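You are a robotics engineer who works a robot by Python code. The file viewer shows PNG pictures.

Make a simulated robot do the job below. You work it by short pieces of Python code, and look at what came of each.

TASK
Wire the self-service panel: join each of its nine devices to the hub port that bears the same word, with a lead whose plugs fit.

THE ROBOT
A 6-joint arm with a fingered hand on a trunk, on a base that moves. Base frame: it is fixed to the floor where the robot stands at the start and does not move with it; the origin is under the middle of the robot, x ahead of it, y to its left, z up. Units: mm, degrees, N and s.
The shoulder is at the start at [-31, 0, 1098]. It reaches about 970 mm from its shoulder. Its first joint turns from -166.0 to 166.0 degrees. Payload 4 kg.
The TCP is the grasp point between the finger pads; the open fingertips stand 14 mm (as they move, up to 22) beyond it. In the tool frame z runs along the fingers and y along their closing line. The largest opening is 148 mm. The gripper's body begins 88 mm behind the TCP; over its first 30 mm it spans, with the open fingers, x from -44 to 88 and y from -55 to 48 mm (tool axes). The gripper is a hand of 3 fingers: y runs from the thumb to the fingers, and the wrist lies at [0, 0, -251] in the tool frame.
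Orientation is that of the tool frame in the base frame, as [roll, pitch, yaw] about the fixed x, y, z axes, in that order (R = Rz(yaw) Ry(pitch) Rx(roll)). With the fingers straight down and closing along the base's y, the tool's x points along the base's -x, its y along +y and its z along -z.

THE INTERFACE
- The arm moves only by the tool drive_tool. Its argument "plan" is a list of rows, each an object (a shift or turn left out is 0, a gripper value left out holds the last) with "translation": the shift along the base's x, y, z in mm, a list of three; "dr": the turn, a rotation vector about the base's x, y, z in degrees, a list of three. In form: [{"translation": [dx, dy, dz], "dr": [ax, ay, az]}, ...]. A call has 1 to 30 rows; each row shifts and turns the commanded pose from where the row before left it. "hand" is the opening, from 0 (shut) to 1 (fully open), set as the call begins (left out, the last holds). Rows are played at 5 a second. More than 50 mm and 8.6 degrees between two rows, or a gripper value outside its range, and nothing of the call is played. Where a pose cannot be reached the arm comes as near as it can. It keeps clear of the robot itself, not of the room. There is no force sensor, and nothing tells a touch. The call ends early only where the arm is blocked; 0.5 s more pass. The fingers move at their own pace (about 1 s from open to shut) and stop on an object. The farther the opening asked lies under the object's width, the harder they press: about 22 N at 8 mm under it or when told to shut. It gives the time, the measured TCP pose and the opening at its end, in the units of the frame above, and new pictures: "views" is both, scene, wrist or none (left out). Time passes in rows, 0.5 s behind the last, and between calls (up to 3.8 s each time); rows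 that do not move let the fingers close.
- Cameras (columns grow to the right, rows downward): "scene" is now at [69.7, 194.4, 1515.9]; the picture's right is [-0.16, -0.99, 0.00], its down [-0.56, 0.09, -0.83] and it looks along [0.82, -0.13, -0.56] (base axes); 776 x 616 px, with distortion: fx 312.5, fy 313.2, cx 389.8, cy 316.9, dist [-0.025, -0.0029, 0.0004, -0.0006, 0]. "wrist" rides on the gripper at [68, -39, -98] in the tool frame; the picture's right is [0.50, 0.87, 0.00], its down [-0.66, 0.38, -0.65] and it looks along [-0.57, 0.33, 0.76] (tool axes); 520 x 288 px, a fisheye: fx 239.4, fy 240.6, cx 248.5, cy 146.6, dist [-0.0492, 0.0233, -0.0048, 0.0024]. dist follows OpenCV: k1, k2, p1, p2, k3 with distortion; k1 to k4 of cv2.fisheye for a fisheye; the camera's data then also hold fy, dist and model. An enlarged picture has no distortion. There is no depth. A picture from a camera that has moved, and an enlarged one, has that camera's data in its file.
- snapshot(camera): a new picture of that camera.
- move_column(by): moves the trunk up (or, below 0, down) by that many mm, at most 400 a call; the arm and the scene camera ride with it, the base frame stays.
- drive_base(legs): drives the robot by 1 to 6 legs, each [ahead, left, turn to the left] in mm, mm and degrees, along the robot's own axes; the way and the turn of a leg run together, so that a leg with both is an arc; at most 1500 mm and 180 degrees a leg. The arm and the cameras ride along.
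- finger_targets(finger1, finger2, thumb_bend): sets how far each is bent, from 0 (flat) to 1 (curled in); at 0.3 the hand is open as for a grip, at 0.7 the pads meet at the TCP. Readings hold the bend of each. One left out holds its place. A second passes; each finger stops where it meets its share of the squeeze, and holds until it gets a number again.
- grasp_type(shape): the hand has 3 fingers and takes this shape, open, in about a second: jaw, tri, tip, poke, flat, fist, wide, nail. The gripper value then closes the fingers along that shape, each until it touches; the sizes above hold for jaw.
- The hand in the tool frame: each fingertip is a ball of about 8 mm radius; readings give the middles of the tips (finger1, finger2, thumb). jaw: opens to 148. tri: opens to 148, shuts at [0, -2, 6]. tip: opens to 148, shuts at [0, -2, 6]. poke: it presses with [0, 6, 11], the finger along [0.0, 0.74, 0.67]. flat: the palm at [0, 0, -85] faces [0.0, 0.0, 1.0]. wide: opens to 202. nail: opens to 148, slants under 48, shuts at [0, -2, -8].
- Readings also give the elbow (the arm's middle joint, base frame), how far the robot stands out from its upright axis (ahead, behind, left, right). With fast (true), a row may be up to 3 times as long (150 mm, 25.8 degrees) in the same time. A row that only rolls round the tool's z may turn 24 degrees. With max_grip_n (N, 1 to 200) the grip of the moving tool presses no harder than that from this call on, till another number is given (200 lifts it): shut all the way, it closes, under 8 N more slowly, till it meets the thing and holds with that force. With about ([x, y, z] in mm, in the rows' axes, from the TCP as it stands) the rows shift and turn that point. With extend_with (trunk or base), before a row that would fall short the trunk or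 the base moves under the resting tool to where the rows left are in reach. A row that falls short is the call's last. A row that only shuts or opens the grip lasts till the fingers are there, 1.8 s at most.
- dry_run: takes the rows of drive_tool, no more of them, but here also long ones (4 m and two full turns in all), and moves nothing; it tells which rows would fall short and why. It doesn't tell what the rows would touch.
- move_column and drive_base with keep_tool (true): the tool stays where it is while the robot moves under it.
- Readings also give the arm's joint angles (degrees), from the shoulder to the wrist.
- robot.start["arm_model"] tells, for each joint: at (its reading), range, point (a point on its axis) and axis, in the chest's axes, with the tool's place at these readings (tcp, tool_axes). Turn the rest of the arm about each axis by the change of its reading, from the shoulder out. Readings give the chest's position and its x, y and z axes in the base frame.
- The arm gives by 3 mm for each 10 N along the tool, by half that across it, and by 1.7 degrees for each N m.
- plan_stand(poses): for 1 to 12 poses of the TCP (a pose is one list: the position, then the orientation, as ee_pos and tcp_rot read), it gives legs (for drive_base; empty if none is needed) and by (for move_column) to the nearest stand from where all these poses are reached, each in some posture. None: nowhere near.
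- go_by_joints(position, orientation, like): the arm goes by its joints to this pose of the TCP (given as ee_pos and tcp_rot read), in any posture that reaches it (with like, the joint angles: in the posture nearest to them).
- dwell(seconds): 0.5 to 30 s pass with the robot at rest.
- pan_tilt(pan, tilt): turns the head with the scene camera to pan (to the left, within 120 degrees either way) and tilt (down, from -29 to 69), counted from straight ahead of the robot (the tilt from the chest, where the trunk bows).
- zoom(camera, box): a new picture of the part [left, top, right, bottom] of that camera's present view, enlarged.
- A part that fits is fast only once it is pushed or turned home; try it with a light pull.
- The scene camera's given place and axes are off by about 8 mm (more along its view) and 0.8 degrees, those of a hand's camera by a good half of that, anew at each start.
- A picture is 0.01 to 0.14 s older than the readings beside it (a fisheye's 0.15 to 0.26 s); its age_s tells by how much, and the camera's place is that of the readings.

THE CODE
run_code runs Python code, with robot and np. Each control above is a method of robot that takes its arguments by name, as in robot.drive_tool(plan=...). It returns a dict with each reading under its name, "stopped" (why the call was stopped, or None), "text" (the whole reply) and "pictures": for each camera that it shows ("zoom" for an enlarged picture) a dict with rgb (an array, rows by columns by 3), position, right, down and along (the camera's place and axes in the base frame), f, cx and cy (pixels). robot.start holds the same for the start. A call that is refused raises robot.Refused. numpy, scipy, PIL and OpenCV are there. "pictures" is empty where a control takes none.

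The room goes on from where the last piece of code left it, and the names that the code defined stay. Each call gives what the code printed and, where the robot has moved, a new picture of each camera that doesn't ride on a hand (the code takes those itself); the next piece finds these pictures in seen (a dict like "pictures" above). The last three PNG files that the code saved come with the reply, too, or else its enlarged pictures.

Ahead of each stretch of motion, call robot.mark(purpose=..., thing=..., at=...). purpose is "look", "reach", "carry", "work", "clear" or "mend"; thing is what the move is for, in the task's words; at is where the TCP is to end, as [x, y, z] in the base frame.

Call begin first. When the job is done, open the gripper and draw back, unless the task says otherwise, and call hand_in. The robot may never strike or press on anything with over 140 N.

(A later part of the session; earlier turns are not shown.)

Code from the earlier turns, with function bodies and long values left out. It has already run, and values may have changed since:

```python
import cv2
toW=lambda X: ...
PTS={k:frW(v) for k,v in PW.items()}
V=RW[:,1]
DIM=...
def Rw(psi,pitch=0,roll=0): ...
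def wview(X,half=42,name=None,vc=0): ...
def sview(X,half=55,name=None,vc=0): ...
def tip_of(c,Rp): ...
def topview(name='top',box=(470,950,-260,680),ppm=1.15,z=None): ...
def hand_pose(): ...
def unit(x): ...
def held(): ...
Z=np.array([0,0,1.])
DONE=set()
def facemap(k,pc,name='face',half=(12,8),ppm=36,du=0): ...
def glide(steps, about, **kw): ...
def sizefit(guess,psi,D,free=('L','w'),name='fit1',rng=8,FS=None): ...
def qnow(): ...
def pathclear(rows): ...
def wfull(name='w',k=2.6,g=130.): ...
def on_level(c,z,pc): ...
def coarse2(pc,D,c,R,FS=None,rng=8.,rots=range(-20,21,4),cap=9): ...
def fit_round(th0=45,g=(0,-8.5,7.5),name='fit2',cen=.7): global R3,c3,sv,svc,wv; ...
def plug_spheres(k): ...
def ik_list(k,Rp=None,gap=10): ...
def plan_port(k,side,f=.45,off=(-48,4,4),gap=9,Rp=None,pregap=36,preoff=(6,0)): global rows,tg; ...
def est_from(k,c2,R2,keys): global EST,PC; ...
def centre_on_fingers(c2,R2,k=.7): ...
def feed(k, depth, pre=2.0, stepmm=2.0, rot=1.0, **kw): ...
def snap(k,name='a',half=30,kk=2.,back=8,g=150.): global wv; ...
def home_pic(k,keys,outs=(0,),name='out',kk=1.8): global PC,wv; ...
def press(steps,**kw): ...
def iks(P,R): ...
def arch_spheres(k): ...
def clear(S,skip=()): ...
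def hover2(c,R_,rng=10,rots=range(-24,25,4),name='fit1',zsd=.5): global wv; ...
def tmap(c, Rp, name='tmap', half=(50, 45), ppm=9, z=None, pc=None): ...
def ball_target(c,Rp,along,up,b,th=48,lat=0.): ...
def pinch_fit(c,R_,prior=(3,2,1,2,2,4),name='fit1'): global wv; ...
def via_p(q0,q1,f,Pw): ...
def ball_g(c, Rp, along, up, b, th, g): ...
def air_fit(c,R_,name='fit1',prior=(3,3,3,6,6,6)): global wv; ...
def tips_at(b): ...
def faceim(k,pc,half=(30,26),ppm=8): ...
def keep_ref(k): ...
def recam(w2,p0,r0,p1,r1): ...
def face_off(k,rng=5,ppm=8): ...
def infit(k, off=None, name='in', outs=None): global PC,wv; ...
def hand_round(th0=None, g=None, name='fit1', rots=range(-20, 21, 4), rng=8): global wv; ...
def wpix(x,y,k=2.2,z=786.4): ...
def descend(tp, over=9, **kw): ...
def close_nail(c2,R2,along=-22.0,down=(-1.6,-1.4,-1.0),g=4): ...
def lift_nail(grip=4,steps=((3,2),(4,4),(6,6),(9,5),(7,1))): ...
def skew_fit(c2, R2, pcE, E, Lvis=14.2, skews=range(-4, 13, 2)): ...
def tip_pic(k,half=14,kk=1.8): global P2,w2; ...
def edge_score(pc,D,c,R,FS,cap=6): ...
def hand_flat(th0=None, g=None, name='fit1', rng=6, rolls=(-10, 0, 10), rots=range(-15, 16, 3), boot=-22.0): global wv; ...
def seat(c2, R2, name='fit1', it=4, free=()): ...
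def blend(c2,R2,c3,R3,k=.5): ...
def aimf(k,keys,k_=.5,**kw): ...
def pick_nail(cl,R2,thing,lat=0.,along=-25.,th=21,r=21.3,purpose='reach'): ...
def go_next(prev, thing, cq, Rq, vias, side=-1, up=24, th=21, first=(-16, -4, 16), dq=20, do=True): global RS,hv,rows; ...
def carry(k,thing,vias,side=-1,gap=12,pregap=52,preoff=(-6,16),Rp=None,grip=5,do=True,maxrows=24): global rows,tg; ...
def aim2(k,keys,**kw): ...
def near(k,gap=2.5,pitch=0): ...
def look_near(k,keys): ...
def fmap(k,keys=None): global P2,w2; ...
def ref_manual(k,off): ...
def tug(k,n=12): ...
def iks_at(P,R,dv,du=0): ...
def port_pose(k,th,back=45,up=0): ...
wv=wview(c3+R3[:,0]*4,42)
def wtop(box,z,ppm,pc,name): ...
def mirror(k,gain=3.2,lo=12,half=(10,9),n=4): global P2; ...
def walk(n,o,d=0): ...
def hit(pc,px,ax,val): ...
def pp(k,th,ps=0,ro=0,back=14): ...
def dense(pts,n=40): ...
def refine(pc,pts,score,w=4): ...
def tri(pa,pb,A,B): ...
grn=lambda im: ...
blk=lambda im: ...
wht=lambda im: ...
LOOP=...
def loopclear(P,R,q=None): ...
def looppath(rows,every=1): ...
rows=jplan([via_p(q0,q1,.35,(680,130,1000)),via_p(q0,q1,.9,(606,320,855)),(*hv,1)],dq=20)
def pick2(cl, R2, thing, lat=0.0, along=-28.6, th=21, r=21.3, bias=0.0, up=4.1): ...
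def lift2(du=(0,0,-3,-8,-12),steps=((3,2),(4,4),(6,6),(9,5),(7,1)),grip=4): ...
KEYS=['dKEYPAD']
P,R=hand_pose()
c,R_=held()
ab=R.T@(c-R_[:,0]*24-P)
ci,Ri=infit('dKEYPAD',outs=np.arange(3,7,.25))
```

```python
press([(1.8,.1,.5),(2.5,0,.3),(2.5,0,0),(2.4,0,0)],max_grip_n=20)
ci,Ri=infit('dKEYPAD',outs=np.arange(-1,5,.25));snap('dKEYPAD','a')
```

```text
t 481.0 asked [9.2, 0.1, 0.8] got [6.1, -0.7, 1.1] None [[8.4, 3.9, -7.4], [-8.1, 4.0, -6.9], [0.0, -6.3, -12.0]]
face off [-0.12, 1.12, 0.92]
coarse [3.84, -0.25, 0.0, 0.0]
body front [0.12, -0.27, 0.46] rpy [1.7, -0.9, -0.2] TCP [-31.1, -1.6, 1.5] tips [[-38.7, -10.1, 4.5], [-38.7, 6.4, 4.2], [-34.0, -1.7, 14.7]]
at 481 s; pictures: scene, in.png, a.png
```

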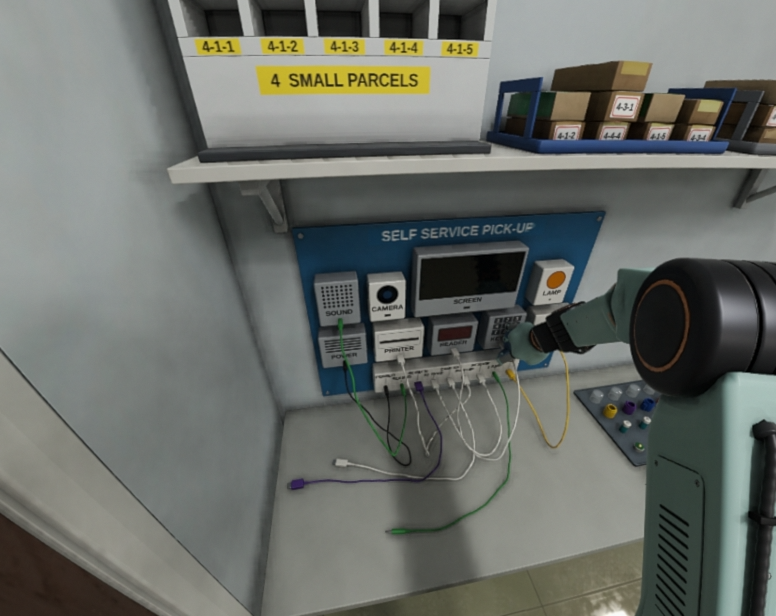

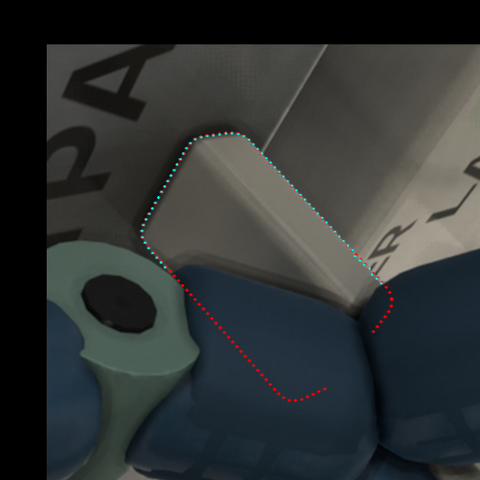

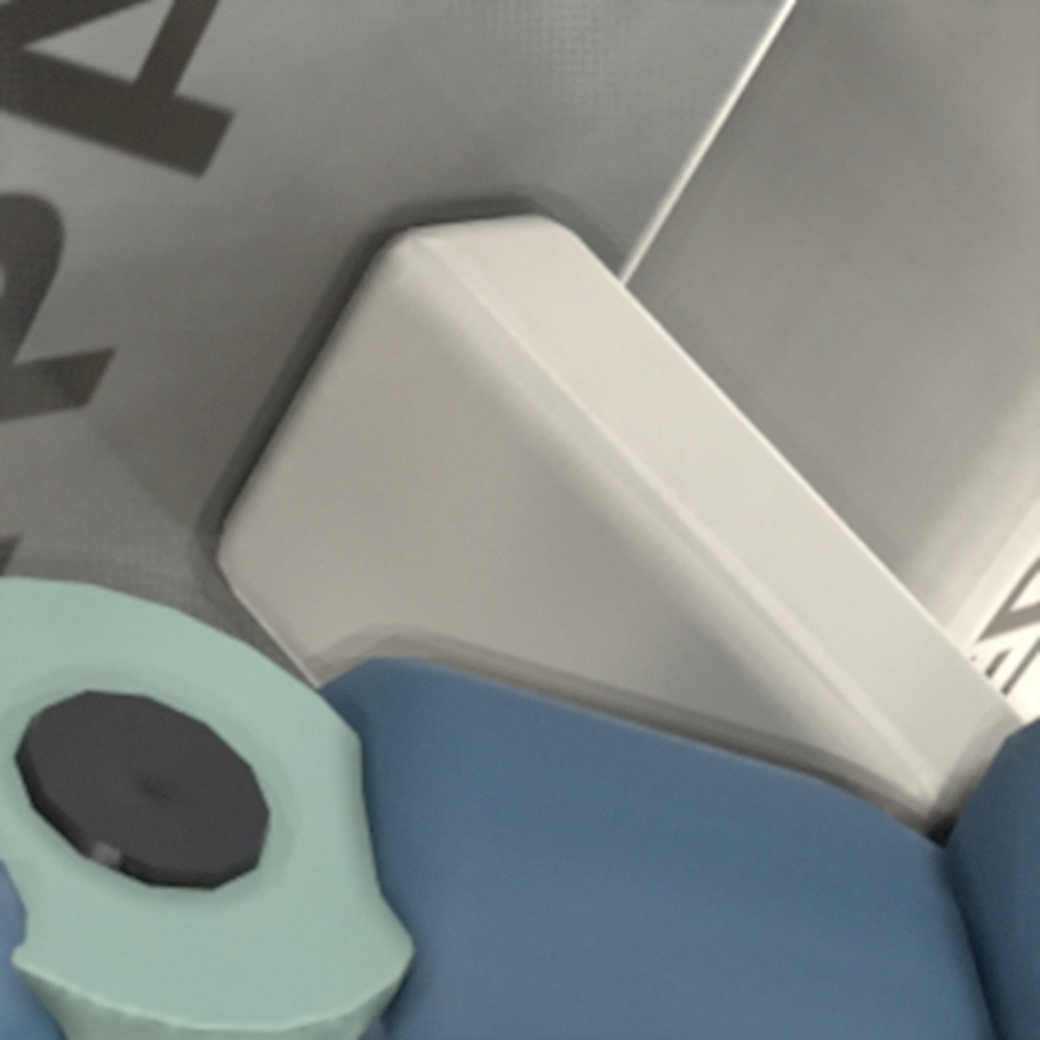

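```python
tug('dKEYPAD',12);print(len(DONE))
topview(box=(520,900,-40,660),ppm=1.7)
cg,Rg,_=sizefit((582,388),84,DIM['jack'],free=());cg=on_level(cg,785.,sview(cg,12))
LOOP['white3']=dense([(850,57,994),(800,58,978),(755,62,935),(715,80,880),(680,110,825),(675,150,805),(705,195,812),(760,225,850),(810,233,880),(850,235,889)],60)
VI=[(.12,(770,60,1045)),(.5,(620,170,985)),(.9,(565,325,860))]
go_next('white lead at the KEYPAD device','green LAMP lead, left plug',cg,Rg,VI,side=1,first=(-16,0,16),th=19.5,do=False);RS=(23,23,23);print(pathclear(rows));looppath(rows)
```

```text
t 482.1 asked [-12.0, 0.0, 0.0] got [-3.5, 1.1, -0.6] None [[8.6, 1.7, -6.4], [-8.8, 1.8, -5.4], [-0.3, -8.0, -9.7]]
face off [1.5, 0.25, 0.92]
coarse [3.71, -0.25, 0.0, -1.0]
body front [0.04, -0.2, 0.44] rpy [1.7, -1.6, -0.4] TCP [-33.9, -1.3, 0.7] tips [[-39.2, -10.1, 4.4], [-38.9, 7.4, 3.7], [-34.1, -1.1, 13.2]]
15
fit c [581.05, 389.02, 783.99] rpy [0.0, -0.0, 81.7] {} n [123] sd [0.04, 0.08, 0.05, 0.29, 0.13, 0.23]
rows 16 max 43 7.6 clear {'low': 5.4, 'up': 25.3, 'table': 22.1, 'plugs': 1.9, 'arch': 21.5} q [[25, 26, 98, 64, 21, 101], [26, 22, 101, 64, 21, 100], [28, 11, 113, 65, 21, 93], [23, -2, 140, 69, 20, 67], [2, 16, 140, 73, 19, 39], [-5, 28, 132, 74, 19, 32]]
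path [[855, 56, 996], [805, 54, 1035], [730, 83, 1034], [663, 128, 1006], [620, 174, 984], [615, 225, 948], [594, 283, 900], [558, 337, 847], [579, 376, 805]]
dry: every row is in reach
{'hub': 66.5, 'low': 4.6, 'up': 19.8, 'wall': 53.1, 'shelf': 182.7, 'table': 20.8, 'lwall': 239.8, 'tray': 272.9, 'strip': 347.5, 'tab': 358.2, 'plugs': 9.7, 'arch': 21.4}
   0 [839, 56, 1010] {'white3': (16, 'f2')}
   15 [579, 376, 805] {'green': (15, 'cam')}
at 482 s; pictures: scene, in.png, top.png, fit1.png
```

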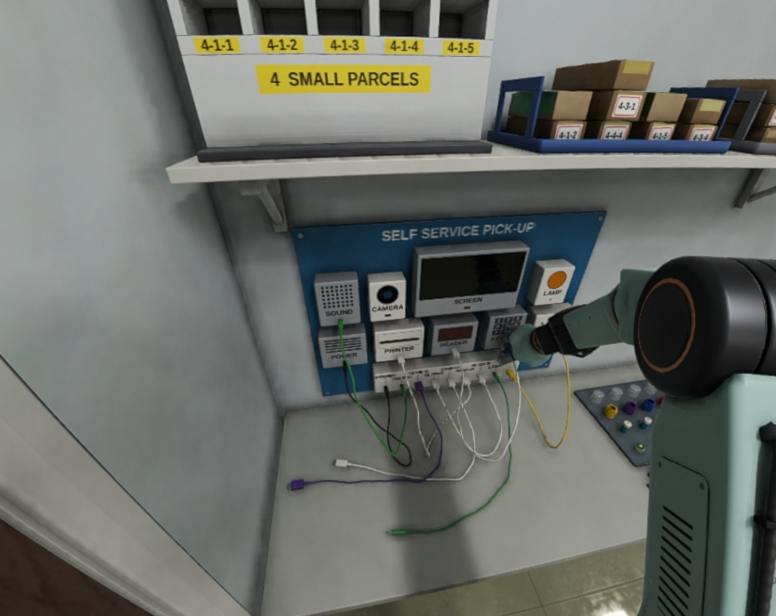

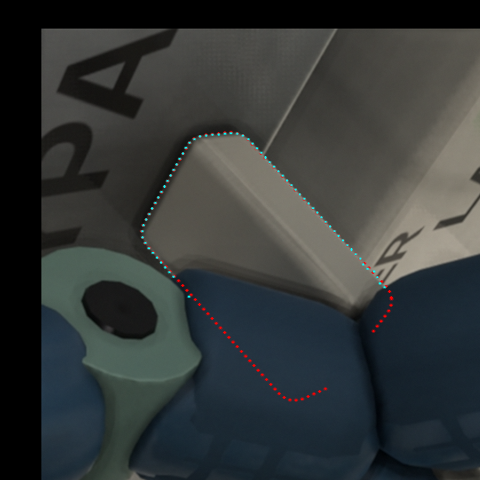

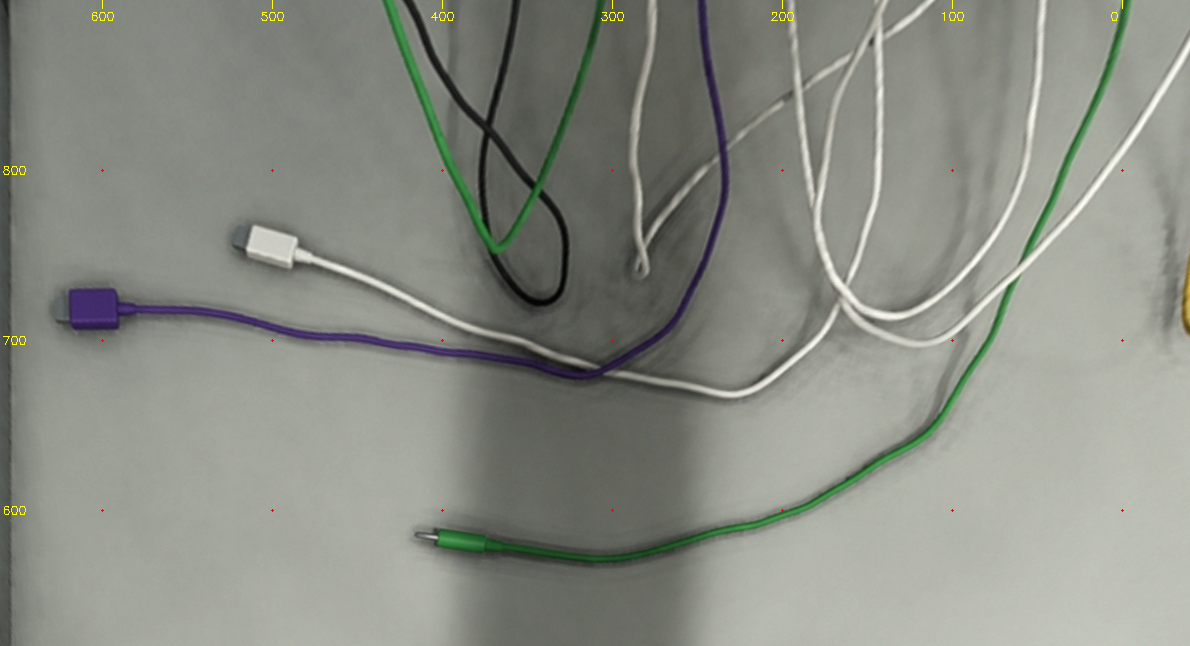

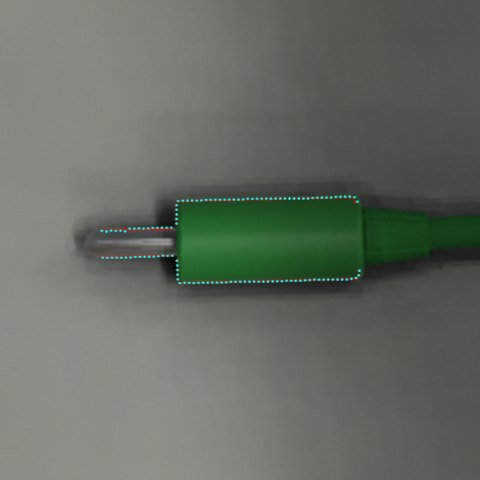

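```python
VI=[(.12,(770,62,1045)),(.52,(635,185,975)),(.9,(582,328,858))]
go_next('white lead at the KEYPAD device','green LAMP lead, left plug',cg,Rg,VI,side=1,first=(-16,0,16),th=19.5,do=False);RS=(21,21,21);looppath(rows)
go_next('white lead at the KEYPAD device','green LAMP lead, left plug',cg,Rg,VI,side=1,first=(-16,0,16),th=19.5)
CUR='jack';DD=DIM['jack']
c2,R2=hover2(cg,Rg,zsd=1.5);cl=on_level(c2,784.8,wv);print(toW(cl))
```

```text
rows 15 max 44 7.8 clear {'low': 5.4, 'up': 25.3, 'table': 22.1, 'plugs': 1.9, 'arch': 21.5} q [[25, 26, 98, 64, 21, 101], [26, 22, 101, 64, 21, 100], [28, 11, 113, 65, 21, 93], [21, 1, 137, 69, 20, 65], [2, 18, 138, 73, 19, 39], [-5, 28, 132, 74, 19, 32]]
path [[855, 56, 996], [804, 55, 1037], [729, 89, 1028], [667, 141, 994], [635, 193, 973], [626, 248, 934], [598, 307, 880], [575, 362, 821]]
dry: every row is in reach
   0 [839, 56, 1011] {'white3': (16, 'f2')}
   14 [579, 376, 805] {'green': (15, 'cam')}
rows 15 max 44 7.8 clear {'low': 5.4, 'up': 25.3, 'table': 22.1, 'plugs': 1.9, 'arch': 21.5} q [[25, 26, 98, 64, 21, 101], [26, 22, 101, 64, 21, 100], [28, 11, 113, 65, 21, 93], [21, 1, 137, 69, 20, 65], [2, 18, 138, 73, 19, 39], [-5, 28, 132, 74, 19, 32]]
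path [[855, 56, 996], [804, 55, 1037], [729, 89, 1028], [667, 141, 994], [635, 193, 973], [626, 248, 934], [598, 307, 880], [575, 362, 821]]
dry: every row is in reach
t 483.1 at [ 760.67   65.03 1044.3 ] q [ 28.  10. 115.  66.  21.  91.] bend [0.72, 0.72, 0.6]
t 485.9 at [574.48 375.32 805.3 ] err [-4.35 -1.13  0.29] [0.0, -0.0, 0.29] q [ -5.  28. 133.  74.  19.  31.] bend [0.68, 0.68, 0.56]
fit c [579.52, 389.75, 785.34] rpy [-0.0, -0.0, 82.4] {} n [120] sd [0.22, 0.17, 0.46, 0.49, 0.5, 0.33]
tips in plug [[-27.8, -16.0, 23.7], [-26.0, 21.6, 23.5]] seen - expected [-1.2, 0.6, 0.3]
[579.22 389.83 784.8 ]
at 486 s; pictures: scene, fit1.png
```

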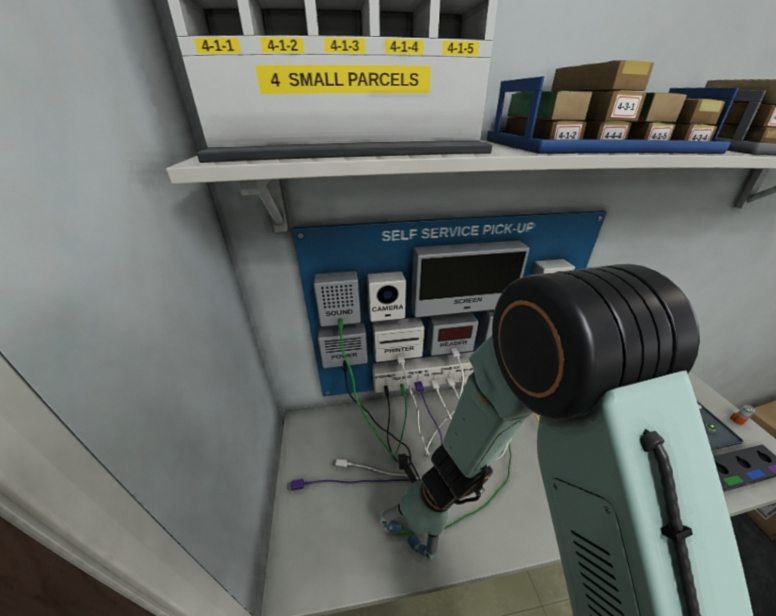

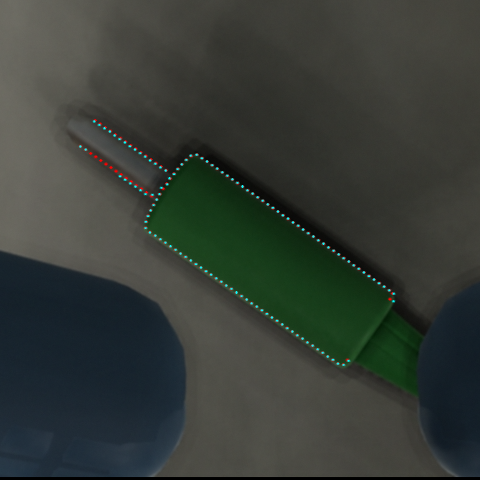

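```python
RS=(23,23,23);c4,R4=pick_nail(cl,R2,'green LAMP lead, left plug',lat=0,along=-24.8,th=19.5,r=23)
```

```text
t 486.8 at [578.4, 379.1, 784.1] left [-0.6, -0.4, -0.3] None
fit c [580.16, 389.48, 783.72] rpy [-0.0, -0.0, 82.1] {} n [92] sd [0.33, 0.21, 0.55, 0.49, 0.5, 0.41]
tips in plug [[-23.2, -19.7, 4.5], [-23.5, 20.2, 4.5]] seen - expected [0.9, -0.4, -1.1]
t 488.5 None [0.73, 0.74, 0.57]
[[10.1, 5.0, -8.0], [-8.5, 4.4, -8.5], [0.9, -17.0, -10.7]] [577.76 375.69 782.34]
fit c [579.6, 389.22, 784.09] rpy [0.1, 0.2, 82.3] {} n [75] sd [0.5, 0.37, 0.89, 1.77, 1.97, 1.15]
tips in plug [[-21.0, -10.1, 4.1], [-20.7, 8.5, 4.7]] th_eff 19.9 skew 0.2
at 488 s; pictures: scene, fit0.png
```

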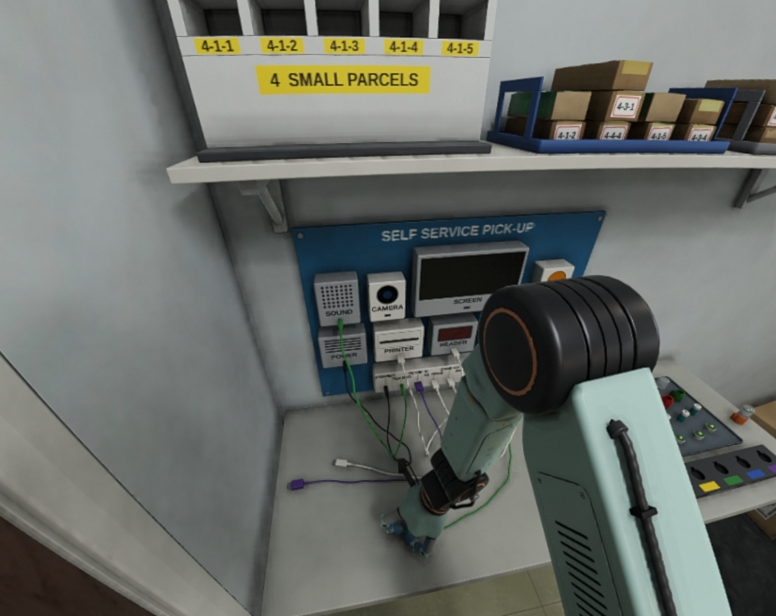

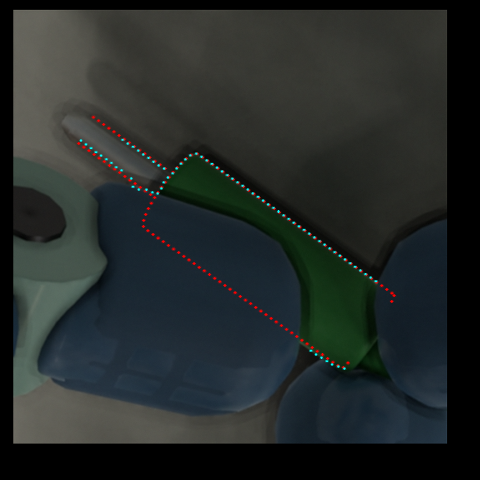

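```python
lift_nail();RS=(9,9,14)
c2,R2=hand_round(29,(0,-13,5));print(toW(c2))
LOOP['yellow']=dense([(850,-80,994),(800,-80,978),(755,-78,935),(715,-65,870),(692,-45,805),(715,-15,805),(760,5,850),(810,13,880),(850,15,889)],60)
KEYS=['dLAMP'];print(ik_list('dLAMP',Rw(0,-2)))
VI=[(.13,(575,315,870)),(.45,(585,140,970)),(.8,(655,-25,1090))]
carry('dLAMP','green LAMP lead, left plug',VI,side=1,gap=14,Rp=Rw(0,-2),do=False);looppath(rows)
```

```text
490.0 [[9.2, 2.8, -8.2], [-9.1, 3.1, -8.5], [0.1, -15.3, -8.4]] [577.8  375.43 807.6 ]
fit c [579.3, 388.46, 810.19] rpy [-0.0, -9.0, 82.4] {'w': 10.12} n [77] sd [0.03, 0.09, 0.12, 0.36, 0.12, 0.05]
in tool [0.02, -13.68, 5.6] th_eff 28.6 tips in plug [[-21.1, -9.2, 4.2], [-21.5, 9.1, 4.3], [-5.3, -0.1, 13.1]]
[579.3  388.46 810.19]
[[34, 26, 72, 27, 50, 135], [34, 26, 72, -153, -50, -45]]
rows 18 max 43 7.7 clear {'up': 19.3, 'table': 21.5} q [[6, 34, 133, 87, 39, 7], [16, 22, 138, 79, 40, 23], [40, 7, 134, 61, 44, 63], [47, 7, 107, 41, 48, 106], [38, 21, 79, 30, 51, 130], [35, 26, 73, 27, 50, 134]]
path [[578, 375, 808], [571, 332, 856], [589, 263, 905], [594, 189, 949], [584, 129, 973], [609, 57, 1012], [641, -4, 1065], [687, -47, 1122], [771, -51, 1134], [832, -43, 1116]]
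dry: every row is in reach
[([583, 403, 833], [1, -9, 79]), ([599, 336, 889], [3, -8, 64]), ([621, 258, 934], [3, -7, 50]), ([624, 179, 970], [5, -4, 35]), ([634, 107, 992], [8, 0, 21]), ([666, 34, 1038], [5, 1, 12]), ([701, -26, 1098], [2, -1, 4]), ([770, -53, 1137], [0, -2, 0]), ([855, -47, 1129], [0, -2, 0]), ([874, -43, 1119], [0, -2, 0])]
{'hub': 179.5, 'low': 66.5, 'up': 19.3, 'wall': 67.8, 'shelf': 57.7, 'table': 27.1, 'lwall': 270.2, 'tray': 282.8, 'strip': 301.3, 'tab': 308.3, 'plugs': 118.7, 'arch': 108.0}
at 490 s; pictures: scene, fit1.png
```

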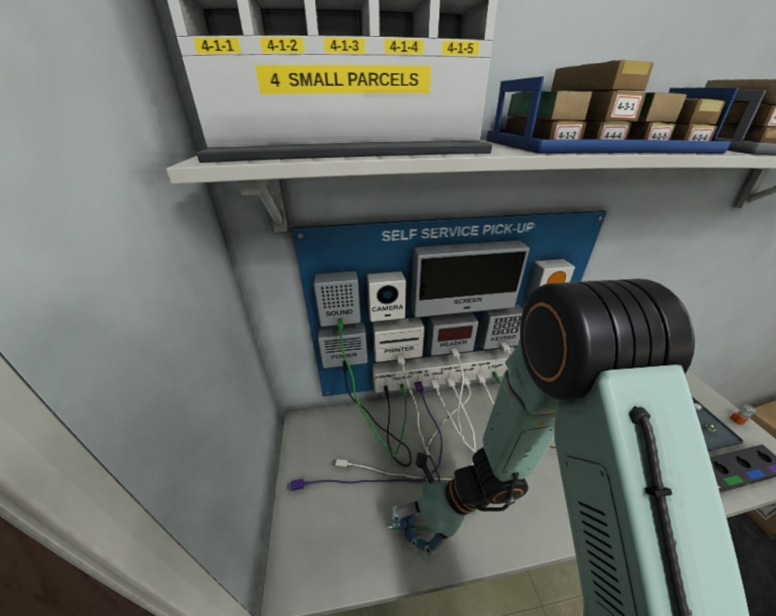

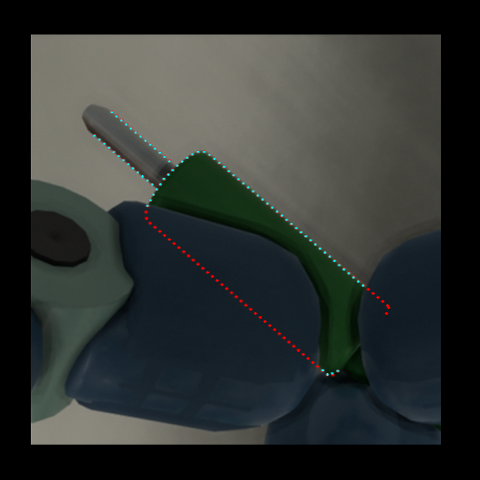

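```python
carry('dLAMP','green LAMP lead, left plug',VI,side=1,gap=14,Rp=Rw(0,-2),grip=5)
c2,R2=hand_round();est_from('dLAMP',c2,R2,KEYS);keep_ref('dLAMP');snap('dLAMP','a',half=40,back=14)
```

```text
rows 18 max 43 7.7 clear {'up': 19.3, 'table': 21.5} q [[6, 34, 133, 87, 39, 7], [16, 22, 138, 79, 40, 23], [40, 7, 134, 61, 44, 63], [47, 7, 107, 41, 48, 106], [38, 21, 79, 30, 51, 130], [35, 26, 73, 27, 50, 134]]
path [[578, 375, 808], [571, 332, 856], [589, 263, 905], [594, 189, 949], [584, 129, 973], [609, 57, 1012], [641, -4, 1065], [687, -47, 1122], [771, -51, 1134], [832, -43, 1116]]
dry: every row is in reach
t 494.3 at [ 832.59  -42.27 1115.1 ] err [ 0.52  1.11 -0.61] [0.1, 0.0, 0.17] q [ 35.  26.  74.  28.  50. 134.] bend [0.74, 0.74, 0.62]
[[7.6, 2.0, -5.9], [-7.9, 1.5, -5.6], [-0.1, -9.5, -10.2]]
fit c [849.95, -42.12, 1116.33] rpy [0.2, -4.4, 0.2] {'w': 10.13} n [83] sd [0.08, 0.02, 0.1, 0.09, 0.48, 0.05]
in tool [-0.07, -15.41, 7.34] th_eff 26.2 tips in plug [[-21.5, -7.7, 4.2], [-20.9, 7.8, 4.1], [-13.1, 0.0, 13.1]]
ports [('dLAMP', 30)] corr [0.48, -0.82, -0.34, 0.21, 0.15, 0.17] bias -0.42 rms 0.47
tip - port [-10.34, 0.2, -1.51] rpy [-0.1, -4.4, 0.0]
at 494 s; pictures: scene, fit1.png, a.png
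```

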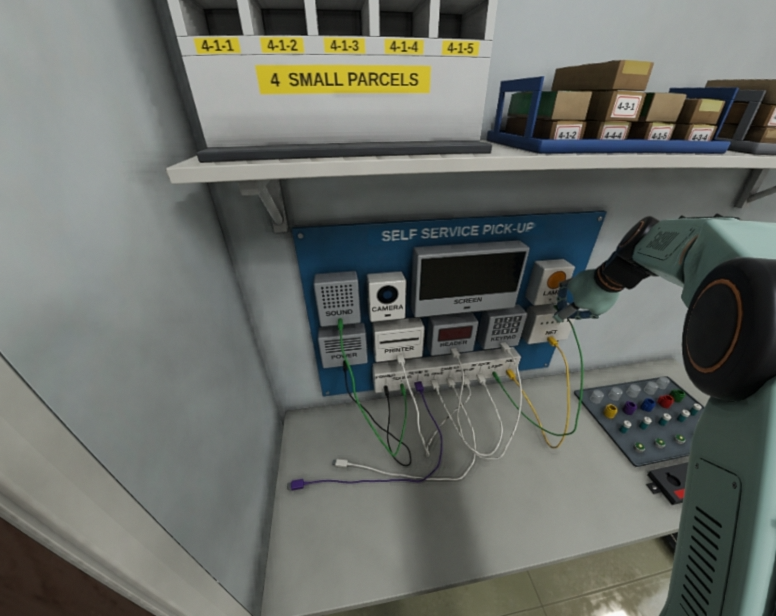

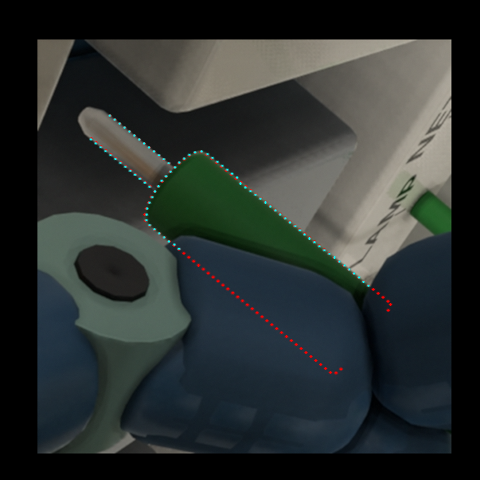

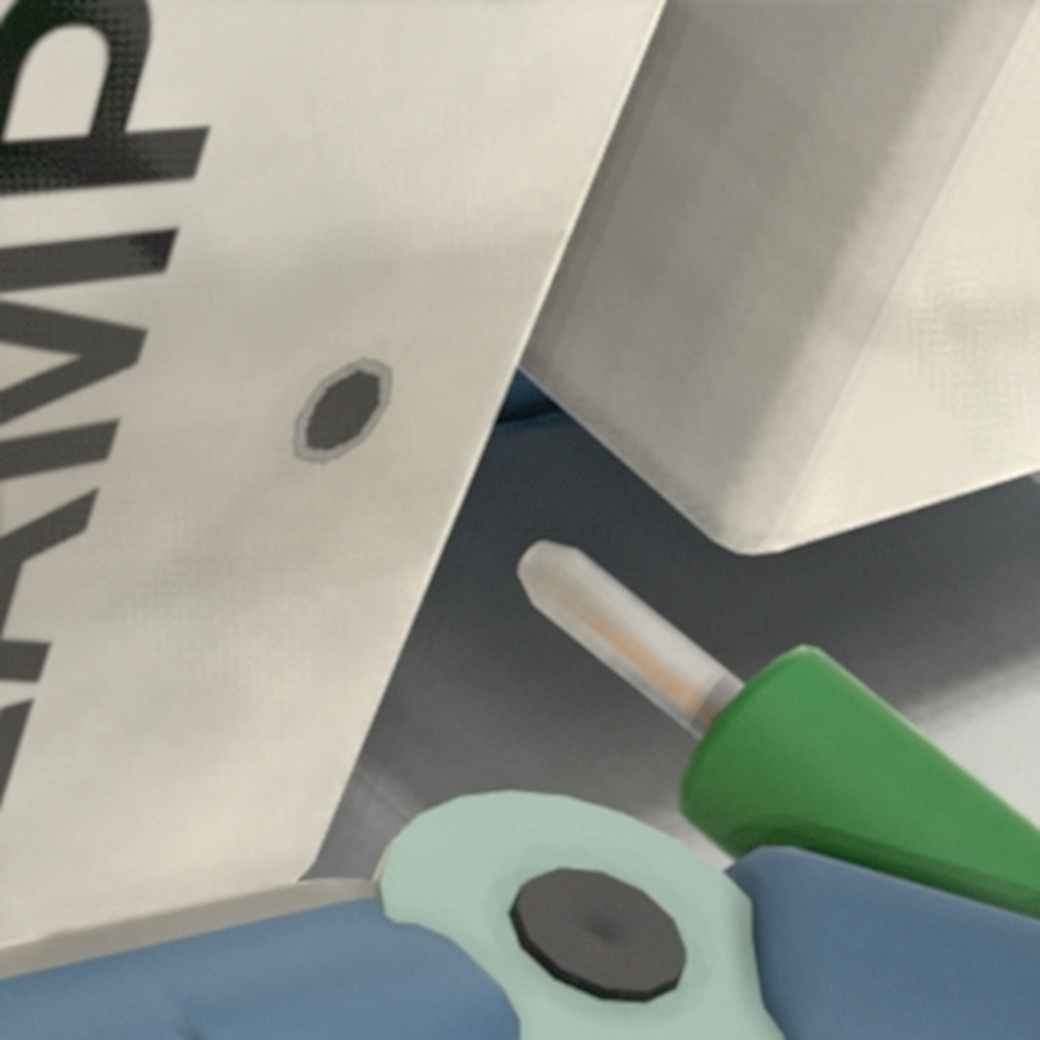

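```python
c3,R3=skew_fit(c2,R2,wv,(262.5,277),skews=range(-6,7,2))
wv=wview(c3+R3[:,0]*4,42);est_from('dLAMP',c3,R3,KEYS)
near('dLAMP',gap=2.5,pitch=-2)
c2,R2=hand_round(name=None);est_from('dLAMP',c2,R2,KEYS);mirror('dLAMP',half=(9,9))
```

```text
-6 12.22; -4 12.61; -2 13.02; 0 13.45; 2 13.92; 4 14.41; 6 14.93; 
th_eff 28.7 skew -1.9
ports [('dLAMP', 30)] corr [0.49, -0.83, -0.34, 0.22, 0.15, 0.15] bias -0.42 rms 0.44
tip - port [-9.87, 1.69, -3.59] rpy [-0.2, -1.8, 1.9]
t 495.1 asked [7.3, -0.2, 3.5] [0.1, -0.2, -1.9] got [7.6, -1.4, 1.7] None [[7.6, 2.0, -5.9], [-7.9, 1.5, -5.6], [-0.4, -11.6, -10.0]]
fit c [857.69, -44.04, 1118.61] rpy [0.1, -4.1, -1.6] {'w': 10.82} n [81] sd [0.12, 0.03, 0.19, 0.11, 0.5, 0.05]
in tool [-0.08, -15.83, 7.0] th_eff 26.8 tips in plug [[-21.7, -7.7, 3.5], [-21.2, 7.8, 3.4], [-11.4, 0.3, 13.3]]
ports [('dLAMP', 24)] corr [0.11, -0.38, -0.31, 0.09, 0.06, 0.07] bias -0.4 rms 0.49
tip - port [-2.64, -1.78, 1.15] rpy [0.0, -4.1, -1.7]
face off [1.0, -0.38, 0.98] per mm [1.09, -1.51]
at 495 s; pictures: scene, face.png, a.png
```

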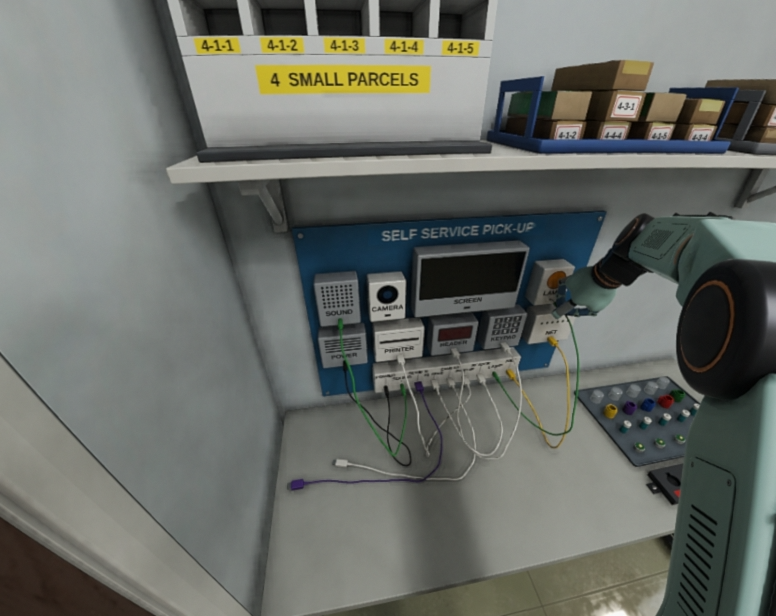

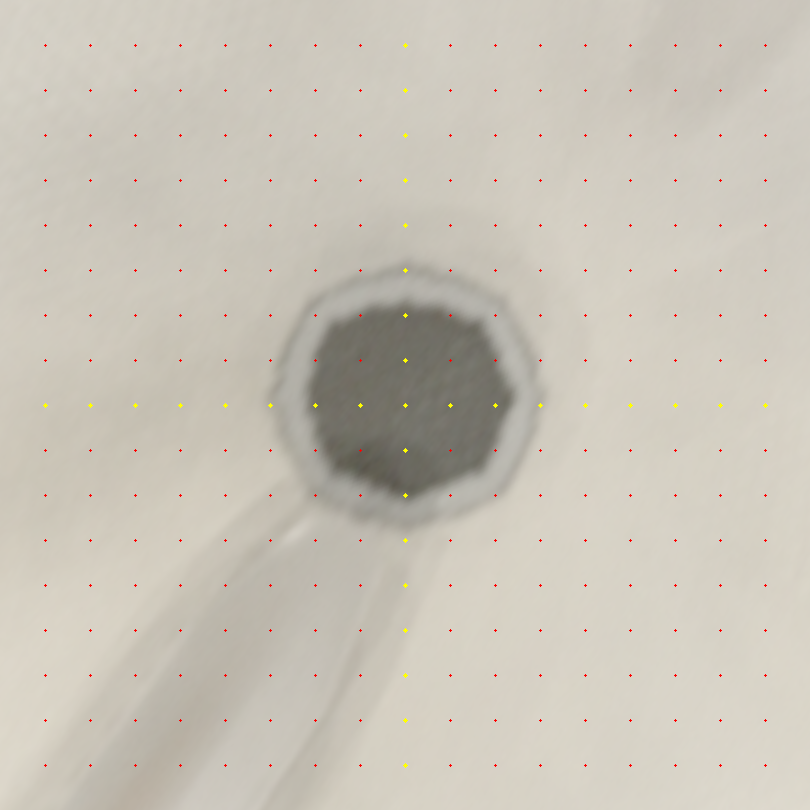

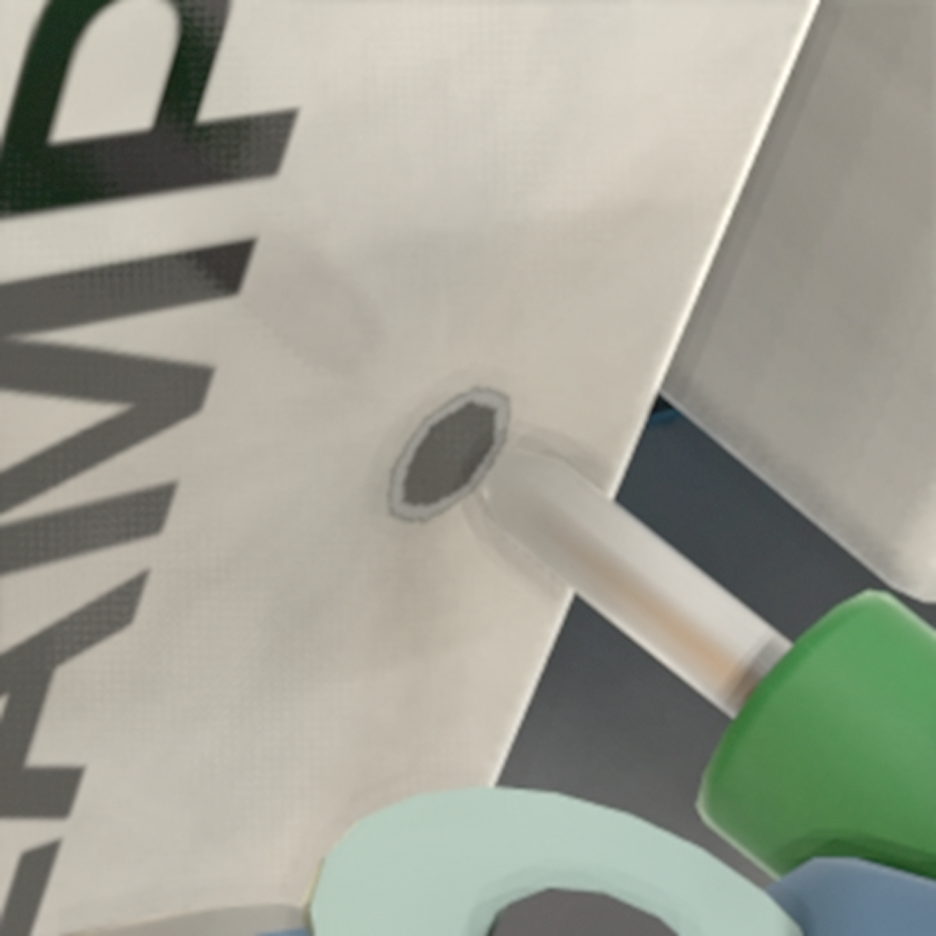

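```python
def mirror2(k,half=(10,12),n=8,ppm=36,sd=1.2):
    off=face_off(k);w2=wview(PTS[k]+Z*1,12);e=V*off[0]+Z*off[1];a=unit(PTS[k]-w2['position']);pc=dict(w2,position=w2['position']-(e-a*(e@a)))
    acc=np.mean([w2['rgb'].astype(float)]+[wview(PTS[k]+Z*1,12)['rgb'].astype(float) for i in range(n-1)],0).mean(2).astype(np.float32)
    g=cv2.GaussianBlur(acc,(0,0),sd);bg=cv2.medianBlur(np.clip(g,0,255).astype(np.uint8),91).astype(np.float32);bg=cv2.GaussianBlur(bg,(0,0),15)
    facemap(k,dict(pc,rgb=np.repeat(np.clip(90+(g-bg)*7,3,250)[...,None],3,2).astype(np.float32)),half=half,ppm=ppm)
mirror2('dLAMP')
```

```text
at 495 s; pictures: face.png
```

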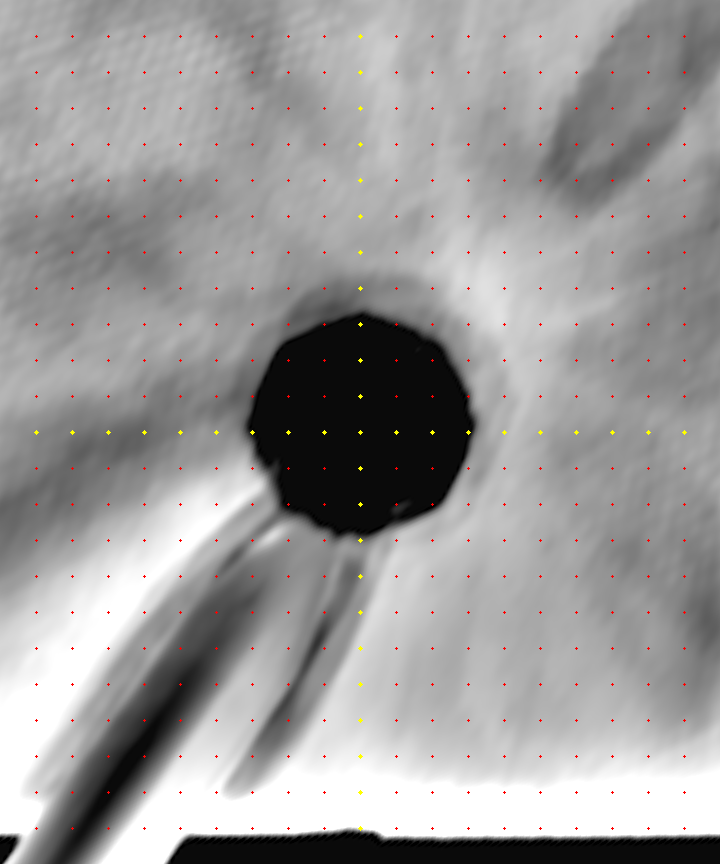

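```python
P,R=hand_pose();c,R_=held();ab=R.T@(tip_of(c,R_)-P)
glide([((1.8,2.2,-1.7),(0,1.2,1.7),2)],ab);mirror2('dLAMP')
c2,R2=hand_round(name=None);est_from('dLAMP',c2,R2,KEYS);snap('dLAMP','a',half=14,back=4)
```

```text
t 496.0 got [1.3, 0.8, 1.0] asked [1.7, 0.9, -0.8] None [0.73, 0.74, 0.62]
fit c [859.11, -43.09, 1119.38] rpy [0.2, -3.4, -0.3] {'w': 10.91} n [81] sd [0.11, 0.03, 0.18, 0.09, 0.49, 0.05]
in tool [0.15, -15.96, 6.98] th_eff 26.5 tips in plug [[-22.2, -8.4, 3.3], [-21.2, 8.0, 3.5], [-12.7, 0.2, 12.6]]
ports [('dLAMP', 21)] corr [0.57, -0.78, -0.18, 0.21, 0.18, 0.13] bias -0.25 rms 0.49
tip - port [-1.31, -0.9, 0.86] rpy [-0.0, -3.3, -0.4]
at 496 s; pictures: scene, face.png, a.png
```

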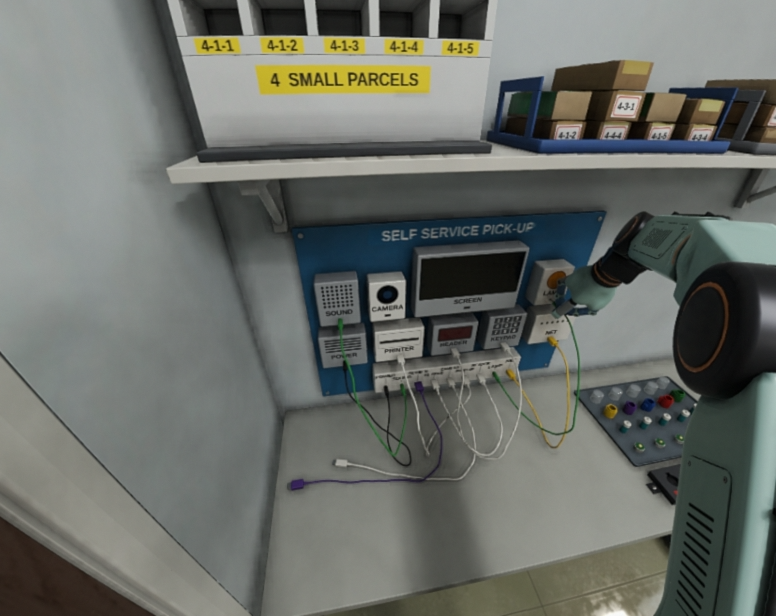

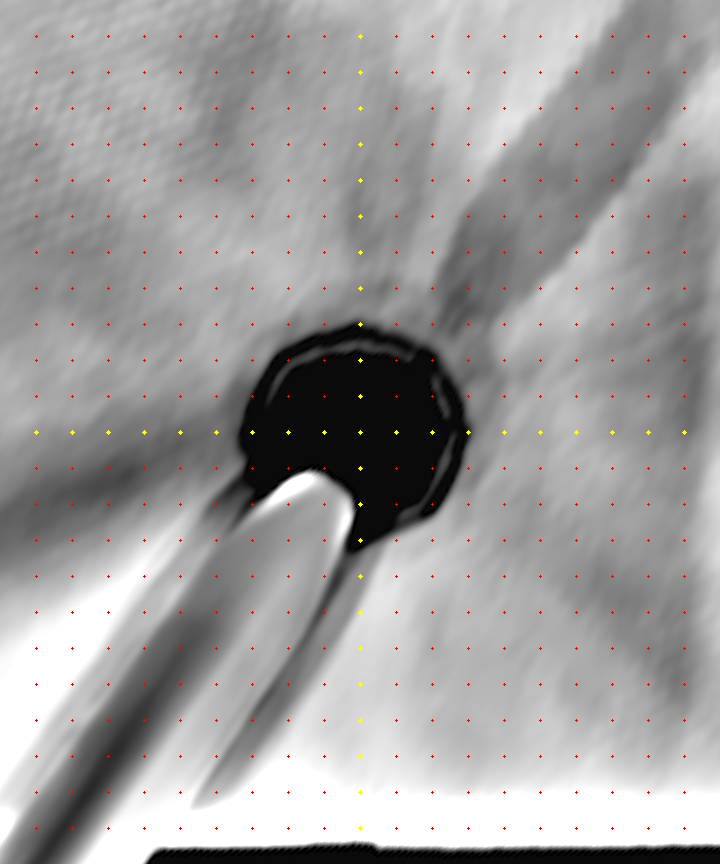

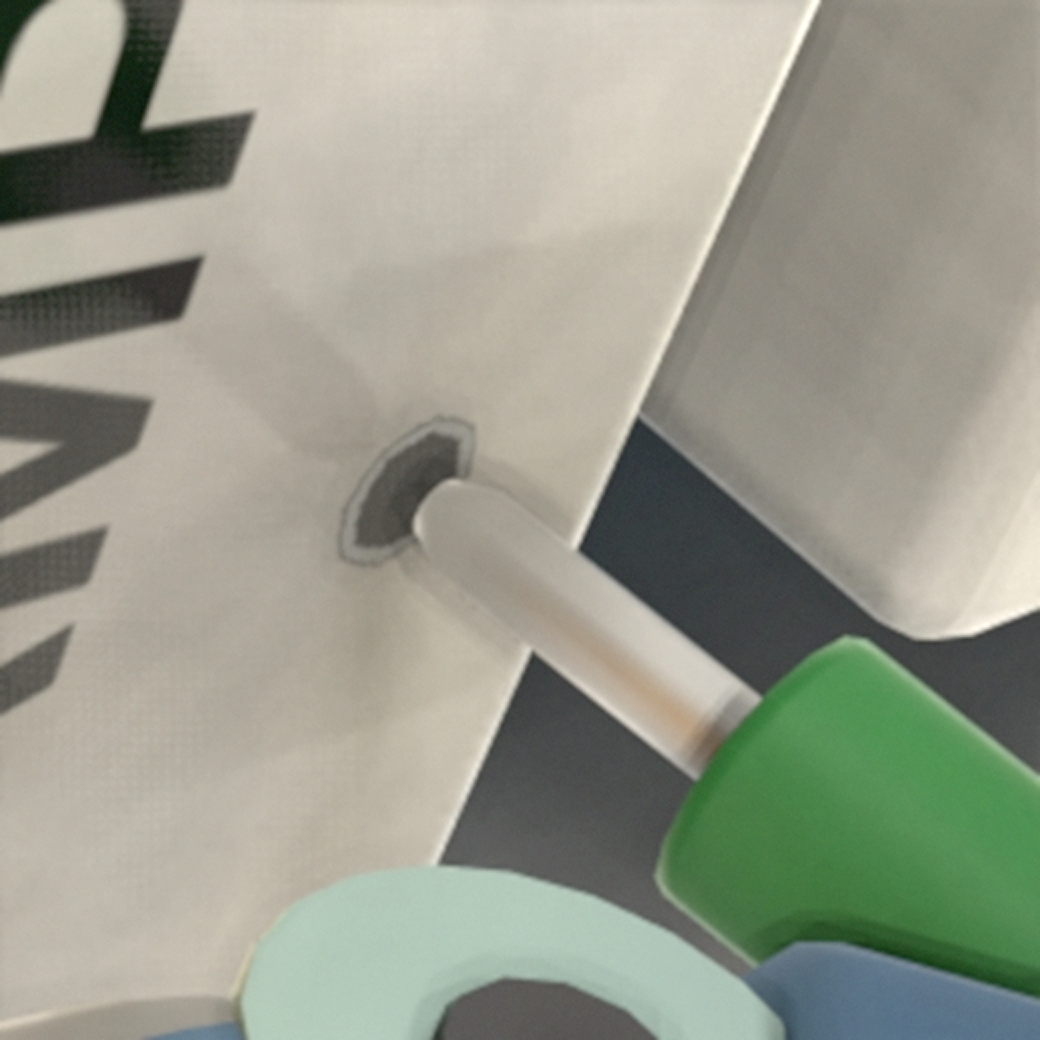

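```python
press([(.6,1.1,-.7),(2.2,0,0),(3,0,0)]);tip_pic('dLAMP',half=20)
```

```text
t 497.1 asked [5.8, 1.1, -0.7] got [4.5, 0.6, -0.6] None [[7.7, 3.1, -6.1], [-7.9, 1.5, -5.6], [0.5, -9.1, -9.3]]
face off [1.25, 0.12, 0.94] ray [0.42, 0.53, -0.74]
at 497 s; pictures: scene, a.png, face.png
```

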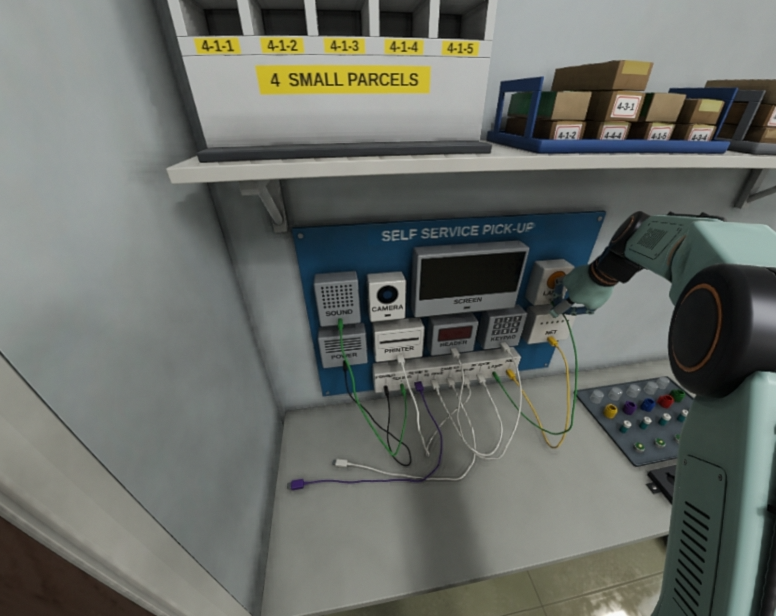

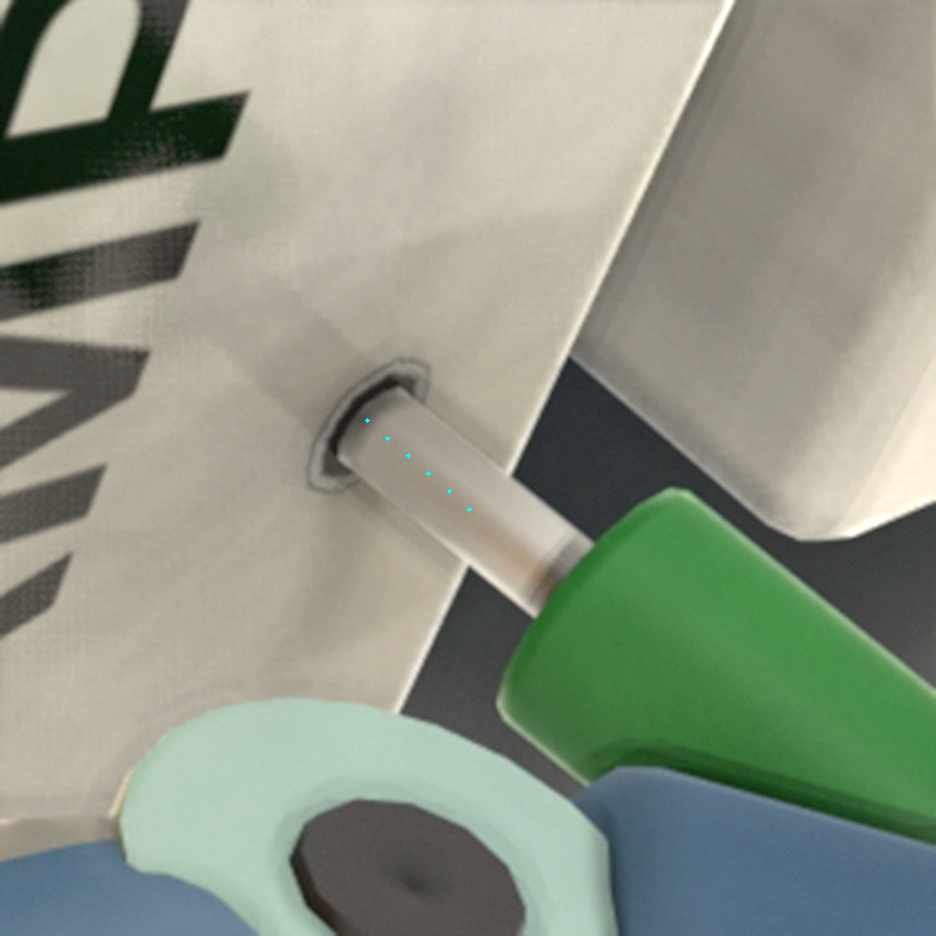

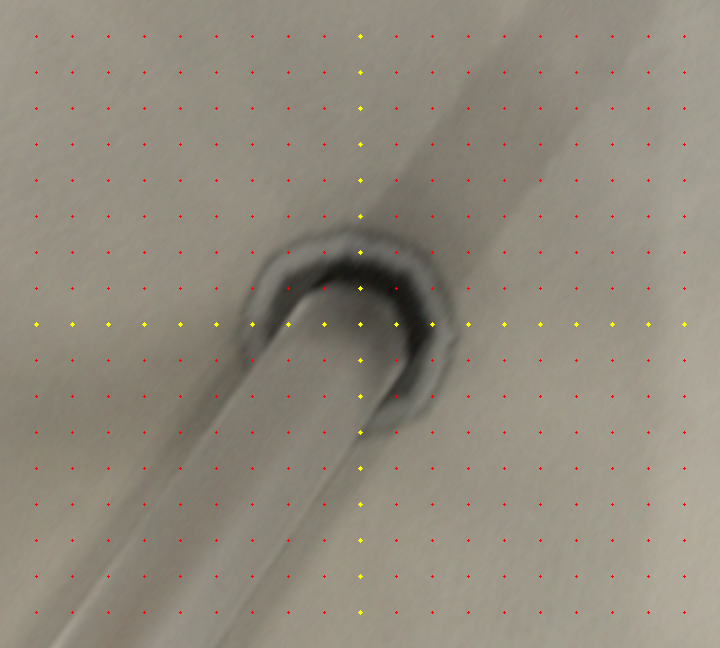

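```python
P,R=hand_pose();c,R_=held();ab=R.T@(c-R_[:,0]*20-P)
glide([((3,0,1.3),(0,-4,0),2),((4,0,.8),(0,-7,0),2)],ab,max_grip_n=10)
ci,Ri=infit('dLAMP',outs=np.arange(3,9,.25));print('rear',toW(ci-Ri[:,0]*20-PTS['dLAMP']))
```

```text
t 498.4 got [5.1, 0.7, 1.5] asked [7.1, -0.0, 2.6] None [0.73, 0.74, 0.62]
face off [2.0, 1.25, 0.9]
coarse [3.02, 6.25, 2.0, -1.0]
body front [-6.43, -0.54, 0.05] rpy [0.1, -1.5, 1.1] TCP [-36.8, 0.0, -1.8] tips [[-43.0, -7.7, 0.8], [-41.6, 7.9, 1.5], [-35.9, -0.3, 11.7]]
rear [-39.96  -1.2   -0.81]
at 498 s; pictures: scene, in.png
```

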